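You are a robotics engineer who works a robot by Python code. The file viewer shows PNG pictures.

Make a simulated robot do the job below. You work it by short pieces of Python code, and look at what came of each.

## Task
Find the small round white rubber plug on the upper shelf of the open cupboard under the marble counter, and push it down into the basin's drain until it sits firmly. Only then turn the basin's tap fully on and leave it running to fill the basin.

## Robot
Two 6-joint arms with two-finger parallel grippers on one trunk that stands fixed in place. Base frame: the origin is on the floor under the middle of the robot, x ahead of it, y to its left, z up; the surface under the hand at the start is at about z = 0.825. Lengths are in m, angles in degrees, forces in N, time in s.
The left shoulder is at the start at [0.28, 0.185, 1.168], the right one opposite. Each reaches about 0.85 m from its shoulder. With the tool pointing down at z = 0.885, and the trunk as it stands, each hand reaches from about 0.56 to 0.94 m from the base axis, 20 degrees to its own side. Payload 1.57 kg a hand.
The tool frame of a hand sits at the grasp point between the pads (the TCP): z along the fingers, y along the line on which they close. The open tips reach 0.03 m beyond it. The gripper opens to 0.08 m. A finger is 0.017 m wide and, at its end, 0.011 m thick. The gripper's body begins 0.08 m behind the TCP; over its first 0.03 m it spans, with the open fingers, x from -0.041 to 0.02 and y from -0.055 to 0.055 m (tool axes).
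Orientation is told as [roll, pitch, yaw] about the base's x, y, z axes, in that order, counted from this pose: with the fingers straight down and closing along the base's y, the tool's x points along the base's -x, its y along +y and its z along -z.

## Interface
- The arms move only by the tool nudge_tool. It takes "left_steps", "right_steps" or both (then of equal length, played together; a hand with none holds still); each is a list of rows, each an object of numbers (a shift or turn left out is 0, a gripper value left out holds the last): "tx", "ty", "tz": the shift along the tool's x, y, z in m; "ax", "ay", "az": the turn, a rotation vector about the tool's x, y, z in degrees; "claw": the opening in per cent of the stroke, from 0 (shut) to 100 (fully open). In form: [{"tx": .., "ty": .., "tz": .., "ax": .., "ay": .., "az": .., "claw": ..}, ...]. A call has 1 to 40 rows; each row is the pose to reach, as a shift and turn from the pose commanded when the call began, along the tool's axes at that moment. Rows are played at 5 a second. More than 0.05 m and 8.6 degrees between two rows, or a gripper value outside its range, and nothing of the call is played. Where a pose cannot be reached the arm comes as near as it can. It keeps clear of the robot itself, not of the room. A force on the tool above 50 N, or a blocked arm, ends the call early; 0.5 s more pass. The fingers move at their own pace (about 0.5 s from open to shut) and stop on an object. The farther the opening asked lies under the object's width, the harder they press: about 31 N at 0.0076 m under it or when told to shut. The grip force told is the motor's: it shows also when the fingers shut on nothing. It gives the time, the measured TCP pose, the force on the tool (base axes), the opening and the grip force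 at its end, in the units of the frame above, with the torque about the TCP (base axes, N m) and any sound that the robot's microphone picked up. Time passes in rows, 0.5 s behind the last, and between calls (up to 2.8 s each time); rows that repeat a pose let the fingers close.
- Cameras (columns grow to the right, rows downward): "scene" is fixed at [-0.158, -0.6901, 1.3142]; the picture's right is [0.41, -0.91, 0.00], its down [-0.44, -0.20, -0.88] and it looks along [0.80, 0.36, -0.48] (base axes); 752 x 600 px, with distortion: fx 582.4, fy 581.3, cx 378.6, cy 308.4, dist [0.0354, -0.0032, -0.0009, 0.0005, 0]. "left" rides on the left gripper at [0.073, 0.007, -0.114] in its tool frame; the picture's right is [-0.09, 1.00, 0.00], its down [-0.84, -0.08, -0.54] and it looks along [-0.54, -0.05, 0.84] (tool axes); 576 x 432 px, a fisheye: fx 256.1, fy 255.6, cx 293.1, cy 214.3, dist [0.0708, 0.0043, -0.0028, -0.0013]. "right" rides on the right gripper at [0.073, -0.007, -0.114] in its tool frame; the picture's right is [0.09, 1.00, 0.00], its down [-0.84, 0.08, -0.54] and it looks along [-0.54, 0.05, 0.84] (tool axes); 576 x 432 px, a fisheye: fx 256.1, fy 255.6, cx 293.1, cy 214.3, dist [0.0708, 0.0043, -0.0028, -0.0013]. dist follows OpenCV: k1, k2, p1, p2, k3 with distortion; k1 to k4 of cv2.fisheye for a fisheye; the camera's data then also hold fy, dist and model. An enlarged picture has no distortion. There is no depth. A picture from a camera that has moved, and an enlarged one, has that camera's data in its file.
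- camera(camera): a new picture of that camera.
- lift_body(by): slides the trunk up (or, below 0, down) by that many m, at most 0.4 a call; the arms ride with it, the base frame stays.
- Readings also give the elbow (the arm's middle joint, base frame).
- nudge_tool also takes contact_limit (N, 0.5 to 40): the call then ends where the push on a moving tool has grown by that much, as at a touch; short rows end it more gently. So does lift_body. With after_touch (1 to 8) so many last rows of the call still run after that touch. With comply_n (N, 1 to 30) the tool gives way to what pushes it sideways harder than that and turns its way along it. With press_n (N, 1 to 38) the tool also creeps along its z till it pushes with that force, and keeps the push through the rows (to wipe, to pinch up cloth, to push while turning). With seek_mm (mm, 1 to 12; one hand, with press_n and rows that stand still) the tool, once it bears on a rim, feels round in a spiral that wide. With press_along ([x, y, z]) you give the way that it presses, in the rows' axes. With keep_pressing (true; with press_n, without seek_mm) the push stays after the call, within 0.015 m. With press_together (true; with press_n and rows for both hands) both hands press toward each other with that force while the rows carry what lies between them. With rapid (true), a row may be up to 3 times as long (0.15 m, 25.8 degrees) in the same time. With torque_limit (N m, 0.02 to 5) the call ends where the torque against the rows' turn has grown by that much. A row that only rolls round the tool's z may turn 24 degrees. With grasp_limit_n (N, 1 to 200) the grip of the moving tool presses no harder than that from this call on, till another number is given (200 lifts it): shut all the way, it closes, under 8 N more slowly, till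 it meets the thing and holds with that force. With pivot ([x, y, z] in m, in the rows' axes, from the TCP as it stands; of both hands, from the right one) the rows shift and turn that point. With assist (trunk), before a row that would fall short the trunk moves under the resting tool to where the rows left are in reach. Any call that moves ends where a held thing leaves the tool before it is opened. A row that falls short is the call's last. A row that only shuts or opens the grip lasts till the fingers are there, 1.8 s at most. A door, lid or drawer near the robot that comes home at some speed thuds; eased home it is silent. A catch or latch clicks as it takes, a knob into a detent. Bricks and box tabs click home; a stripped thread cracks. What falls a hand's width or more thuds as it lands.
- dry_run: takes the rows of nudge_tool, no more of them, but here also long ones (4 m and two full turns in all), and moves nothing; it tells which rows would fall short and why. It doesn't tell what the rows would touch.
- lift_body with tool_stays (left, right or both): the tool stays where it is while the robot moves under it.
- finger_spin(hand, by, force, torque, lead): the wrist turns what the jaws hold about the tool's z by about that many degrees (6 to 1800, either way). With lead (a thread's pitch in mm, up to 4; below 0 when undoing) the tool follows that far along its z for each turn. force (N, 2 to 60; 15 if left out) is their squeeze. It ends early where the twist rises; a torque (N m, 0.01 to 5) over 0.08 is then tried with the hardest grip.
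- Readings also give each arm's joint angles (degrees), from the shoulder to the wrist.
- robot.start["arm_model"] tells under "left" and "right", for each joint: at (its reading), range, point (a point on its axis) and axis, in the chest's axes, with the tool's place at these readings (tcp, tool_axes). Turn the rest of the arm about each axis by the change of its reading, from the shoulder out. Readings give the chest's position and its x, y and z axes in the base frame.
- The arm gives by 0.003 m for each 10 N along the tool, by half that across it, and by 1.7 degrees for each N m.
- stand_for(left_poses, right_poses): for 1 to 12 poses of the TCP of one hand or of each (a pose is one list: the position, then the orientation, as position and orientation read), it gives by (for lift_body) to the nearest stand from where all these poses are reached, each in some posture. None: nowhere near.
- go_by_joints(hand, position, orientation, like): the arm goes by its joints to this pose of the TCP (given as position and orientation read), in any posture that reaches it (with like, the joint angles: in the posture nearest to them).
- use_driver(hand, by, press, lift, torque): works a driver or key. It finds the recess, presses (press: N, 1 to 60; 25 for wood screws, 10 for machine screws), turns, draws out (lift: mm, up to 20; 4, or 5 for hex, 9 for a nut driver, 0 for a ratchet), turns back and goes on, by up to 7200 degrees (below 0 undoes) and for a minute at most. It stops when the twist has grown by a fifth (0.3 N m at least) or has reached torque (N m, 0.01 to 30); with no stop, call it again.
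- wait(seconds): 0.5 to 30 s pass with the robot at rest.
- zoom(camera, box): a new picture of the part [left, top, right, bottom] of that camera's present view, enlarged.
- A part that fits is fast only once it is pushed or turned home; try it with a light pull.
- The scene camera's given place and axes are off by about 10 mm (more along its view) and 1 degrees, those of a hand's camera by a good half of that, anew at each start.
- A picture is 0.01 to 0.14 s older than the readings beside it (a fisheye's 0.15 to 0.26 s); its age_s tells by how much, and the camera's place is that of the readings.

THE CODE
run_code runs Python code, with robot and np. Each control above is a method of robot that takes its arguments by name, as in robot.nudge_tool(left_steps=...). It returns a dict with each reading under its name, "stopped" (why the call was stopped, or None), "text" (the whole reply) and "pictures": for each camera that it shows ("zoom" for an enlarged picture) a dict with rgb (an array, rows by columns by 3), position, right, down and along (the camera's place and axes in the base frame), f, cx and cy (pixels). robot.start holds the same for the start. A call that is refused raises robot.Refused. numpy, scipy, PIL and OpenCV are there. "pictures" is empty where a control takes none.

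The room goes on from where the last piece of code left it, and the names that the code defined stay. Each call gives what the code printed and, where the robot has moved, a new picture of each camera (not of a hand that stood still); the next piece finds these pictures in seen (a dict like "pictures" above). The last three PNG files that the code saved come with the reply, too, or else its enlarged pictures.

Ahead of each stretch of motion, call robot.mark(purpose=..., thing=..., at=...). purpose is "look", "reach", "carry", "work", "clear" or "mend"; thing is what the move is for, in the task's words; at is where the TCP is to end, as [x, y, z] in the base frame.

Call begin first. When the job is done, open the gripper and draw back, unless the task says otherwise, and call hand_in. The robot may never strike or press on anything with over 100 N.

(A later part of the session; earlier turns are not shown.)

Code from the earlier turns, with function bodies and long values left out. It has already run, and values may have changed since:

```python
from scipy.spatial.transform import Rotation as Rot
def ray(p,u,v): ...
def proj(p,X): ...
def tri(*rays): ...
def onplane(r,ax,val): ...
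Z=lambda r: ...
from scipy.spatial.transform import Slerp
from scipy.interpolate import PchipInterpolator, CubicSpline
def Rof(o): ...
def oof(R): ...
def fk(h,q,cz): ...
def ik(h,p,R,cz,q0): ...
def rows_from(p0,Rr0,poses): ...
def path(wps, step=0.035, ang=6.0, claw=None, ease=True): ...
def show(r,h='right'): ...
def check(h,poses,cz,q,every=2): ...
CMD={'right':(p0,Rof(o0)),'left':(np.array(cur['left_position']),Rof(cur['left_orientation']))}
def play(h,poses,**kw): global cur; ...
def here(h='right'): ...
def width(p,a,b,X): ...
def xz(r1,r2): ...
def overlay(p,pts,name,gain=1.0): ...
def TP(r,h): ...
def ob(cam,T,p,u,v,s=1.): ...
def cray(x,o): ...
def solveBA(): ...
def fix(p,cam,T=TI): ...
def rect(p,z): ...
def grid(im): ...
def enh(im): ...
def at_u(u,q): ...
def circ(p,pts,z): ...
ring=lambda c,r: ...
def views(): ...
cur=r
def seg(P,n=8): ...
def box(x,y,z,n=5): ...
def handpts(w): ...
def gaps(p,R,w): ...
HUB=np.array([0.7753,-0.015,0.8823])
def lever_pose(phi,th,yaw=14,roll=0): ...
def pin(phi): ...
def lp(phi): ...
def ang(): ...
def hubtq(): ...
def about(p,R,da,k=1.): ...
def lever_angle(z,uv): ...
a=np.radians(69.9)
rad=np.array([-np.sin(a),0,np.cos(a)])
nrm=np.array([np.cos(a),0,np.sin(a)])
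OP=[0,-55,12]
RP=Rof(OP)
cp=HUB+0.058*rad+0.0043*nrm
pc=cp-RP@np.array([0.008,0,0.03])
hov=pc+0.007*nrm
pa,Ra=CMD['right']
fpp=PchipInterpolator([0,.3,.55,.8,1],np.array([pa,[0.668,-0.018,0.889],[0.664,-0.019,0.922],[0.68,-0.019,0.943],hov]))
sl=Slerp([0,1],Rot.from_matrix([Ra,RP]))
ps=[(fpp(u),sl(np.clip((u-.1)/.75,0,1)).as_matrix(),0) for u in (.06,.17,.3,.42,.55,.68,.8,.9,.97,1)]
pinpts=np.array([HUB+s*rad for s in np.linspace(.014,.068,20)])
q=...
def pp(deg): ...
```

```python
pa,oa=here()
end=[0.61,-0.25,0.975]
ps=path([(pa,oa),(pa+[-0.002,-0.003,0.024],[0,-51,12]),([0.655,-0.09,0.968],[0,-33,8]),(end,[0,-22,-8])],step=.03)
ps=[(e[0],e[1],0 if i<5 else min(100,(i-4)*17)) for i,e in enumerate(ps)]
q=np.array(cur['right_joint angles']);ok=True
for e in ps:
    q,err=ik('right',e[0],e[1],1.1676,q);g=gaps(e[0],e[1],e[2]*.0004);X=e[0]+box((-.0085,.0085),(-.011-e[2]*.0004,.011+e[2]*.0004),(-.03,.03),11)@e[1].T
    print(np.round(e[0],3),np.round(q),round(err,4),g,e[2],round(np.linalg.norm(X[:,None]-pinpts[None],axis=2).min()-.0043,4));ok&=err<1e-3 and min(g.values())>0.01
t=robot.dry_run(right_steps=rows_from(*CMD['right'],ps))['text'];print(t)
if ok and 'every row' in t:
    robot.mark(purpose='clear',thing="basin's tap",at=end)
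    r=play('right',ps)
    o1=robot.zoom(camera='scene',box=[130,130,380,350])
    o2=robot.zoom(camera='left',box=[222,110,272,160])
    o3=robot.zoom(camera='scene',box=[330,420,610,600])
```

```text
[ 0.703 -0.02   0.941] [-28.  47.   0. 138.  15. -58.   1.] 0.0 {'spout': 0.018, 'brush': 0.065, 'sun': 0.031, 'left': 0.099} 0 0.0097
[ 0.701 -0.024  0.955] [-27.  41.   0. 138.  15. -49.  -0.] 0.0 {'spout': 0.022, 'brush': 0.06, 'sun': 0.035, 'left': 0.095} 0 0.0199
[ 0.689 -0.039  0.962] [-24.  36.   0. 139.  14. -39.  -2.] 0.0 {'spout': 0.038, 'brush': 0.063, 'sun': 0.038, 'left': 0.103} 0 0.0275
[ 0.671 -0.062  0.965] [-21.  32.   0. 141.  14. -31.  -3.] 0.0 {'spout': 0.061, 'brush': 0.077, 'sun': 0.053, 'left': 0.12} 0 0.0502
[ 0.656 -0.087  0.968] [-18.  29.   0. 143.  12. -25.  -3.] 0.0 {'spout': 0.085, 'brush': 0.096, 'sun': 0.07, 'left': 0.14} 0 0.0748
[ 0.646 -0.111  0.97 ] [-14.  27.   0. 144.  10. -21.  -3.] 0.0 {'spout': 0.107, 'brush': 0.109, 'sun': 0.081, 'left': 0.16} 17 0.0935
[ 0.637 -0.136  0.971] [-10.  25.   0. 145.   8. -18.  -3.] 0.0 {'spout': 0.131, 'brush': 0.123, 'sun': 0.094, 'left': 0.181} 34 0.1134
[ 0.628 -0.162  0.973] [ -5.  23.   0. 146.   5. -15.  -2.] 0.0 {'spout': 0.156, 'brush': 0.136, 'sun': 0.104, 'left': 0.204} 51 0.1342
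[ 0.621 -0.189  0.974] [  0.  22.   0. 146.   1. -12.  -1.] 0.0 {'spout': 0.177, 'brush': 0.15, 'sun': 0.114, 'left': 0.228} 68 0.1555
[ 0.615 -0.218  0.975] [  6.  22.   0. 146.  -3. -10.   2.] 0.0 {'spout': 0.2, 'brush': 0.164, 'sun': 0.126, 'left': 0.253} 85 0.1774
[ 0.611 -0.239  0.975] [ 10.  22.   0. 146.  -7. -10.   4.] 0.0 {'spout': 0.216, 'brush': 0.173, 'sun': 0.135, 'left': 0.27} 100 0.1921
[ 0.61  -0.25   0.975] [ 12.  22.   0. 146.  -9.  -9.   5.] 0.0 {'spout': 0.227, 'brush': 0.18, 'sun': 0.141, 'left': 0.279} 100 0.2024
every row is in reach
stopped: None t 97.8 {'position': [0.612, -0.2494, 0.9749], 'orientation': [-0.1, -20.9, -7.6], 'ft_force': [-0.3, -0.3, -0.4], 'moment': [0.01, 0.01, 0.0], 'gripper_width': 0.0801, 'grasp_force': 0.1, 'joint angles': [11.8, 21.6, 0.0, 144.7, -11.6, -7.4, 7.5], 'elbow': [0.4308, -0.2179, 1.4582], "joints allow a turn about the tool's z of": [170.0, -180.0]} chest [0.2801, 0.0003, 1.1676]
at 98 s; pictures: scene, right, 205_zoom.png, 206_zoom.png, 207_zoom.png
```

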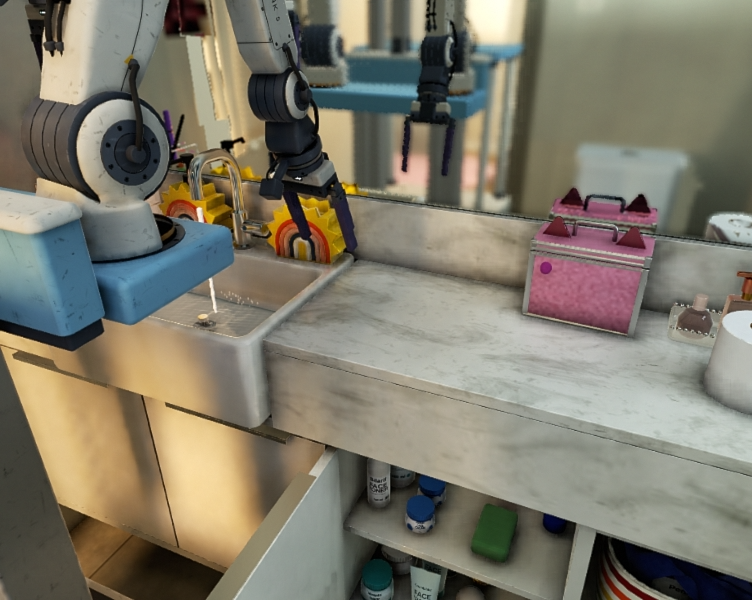

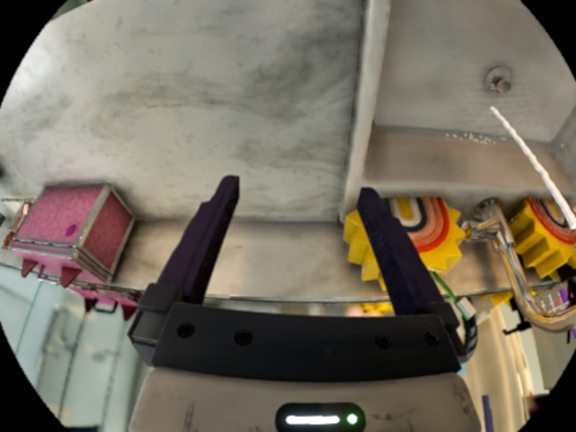

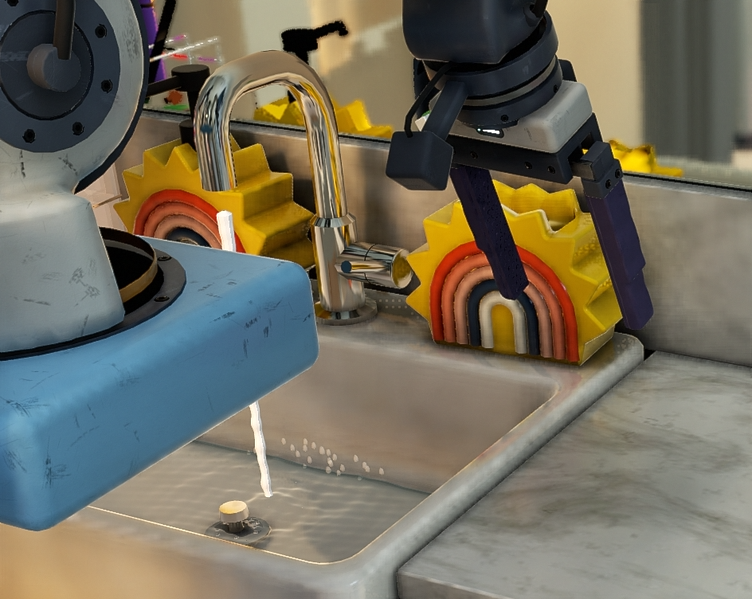

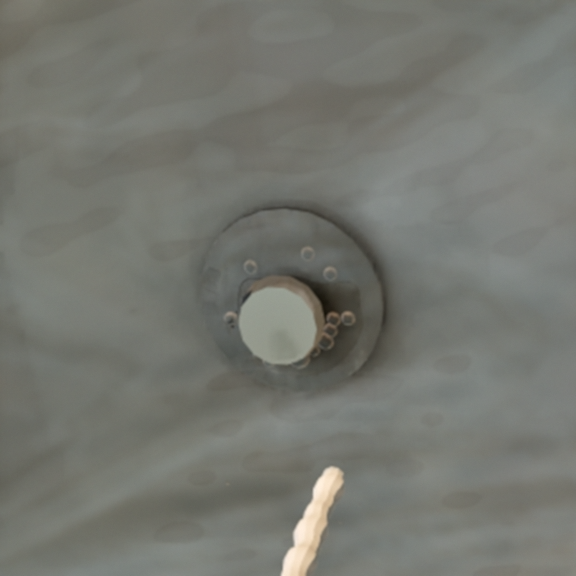

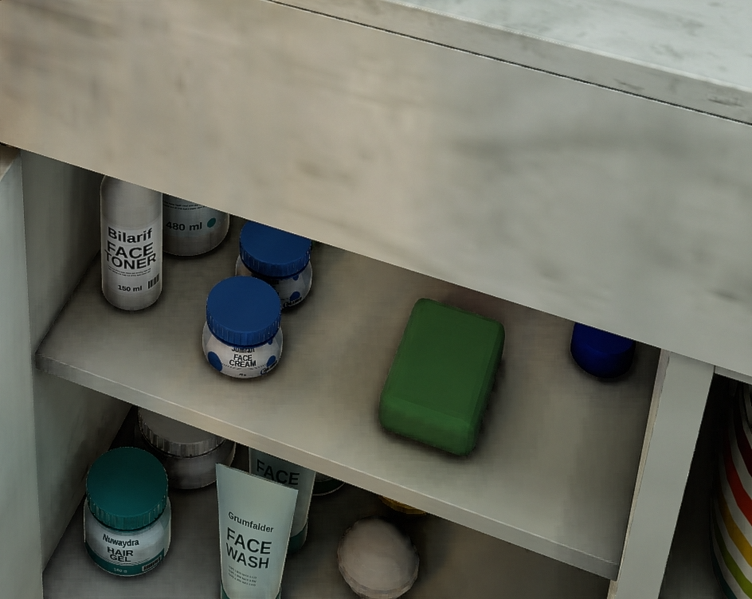

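```python
w1=robot.zoom(camera='scene',box=[175,285,255,345])
r=robot.wait(seconds=5)
w2=robot.zoom(camera='scene',box=[175,285,255,345])
w3=robot.zoom(camera='scene',box=[215,190,295,254])
```

```text
at 103 s; pictures: scene, 209_zoom.png, 211_zoom.png, 212_zoom.png
```

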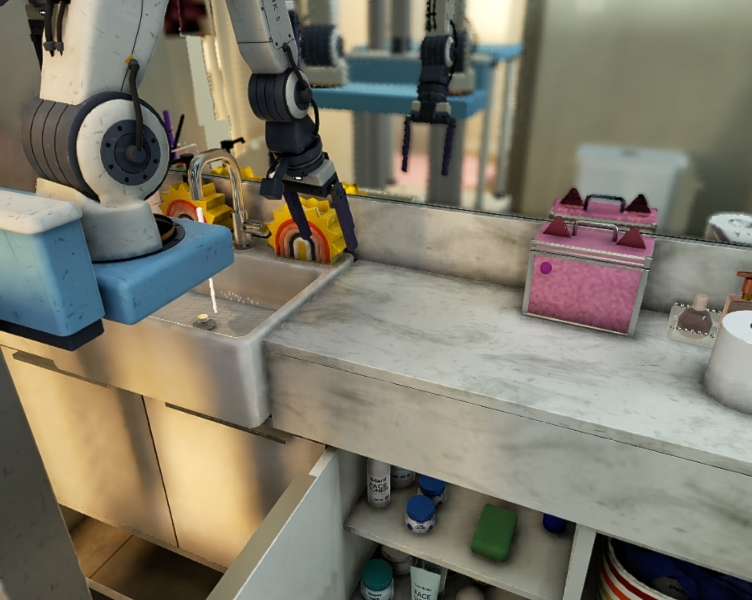

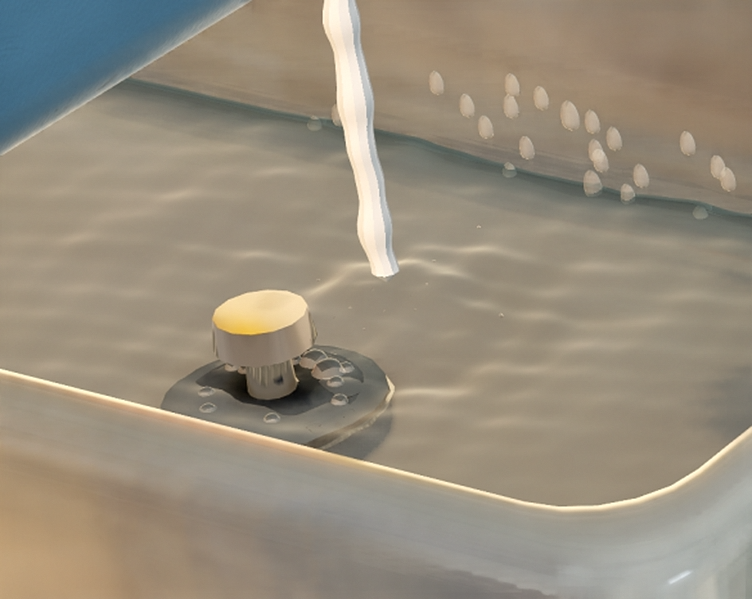

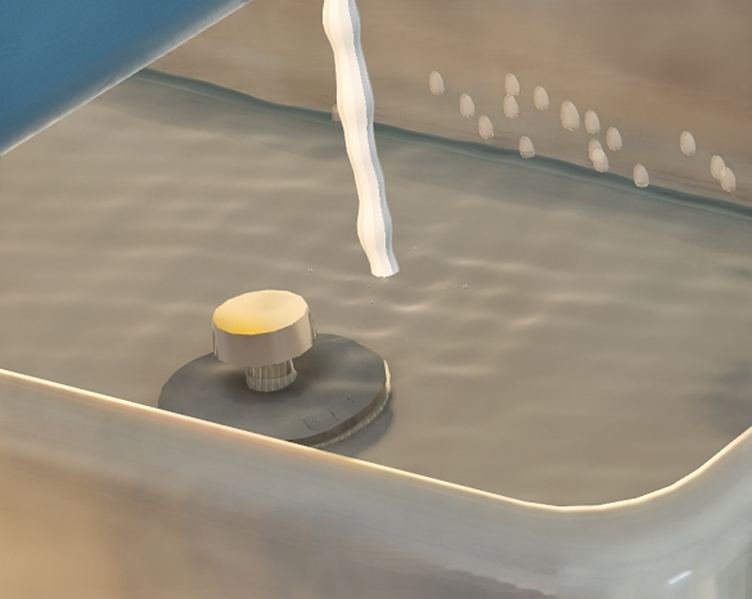

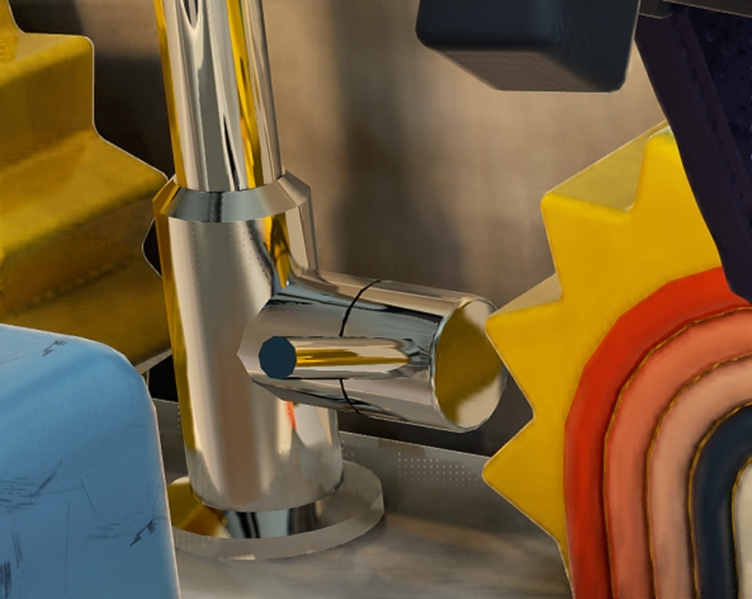

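Request:
hand_in()

```text
Handed in.
```

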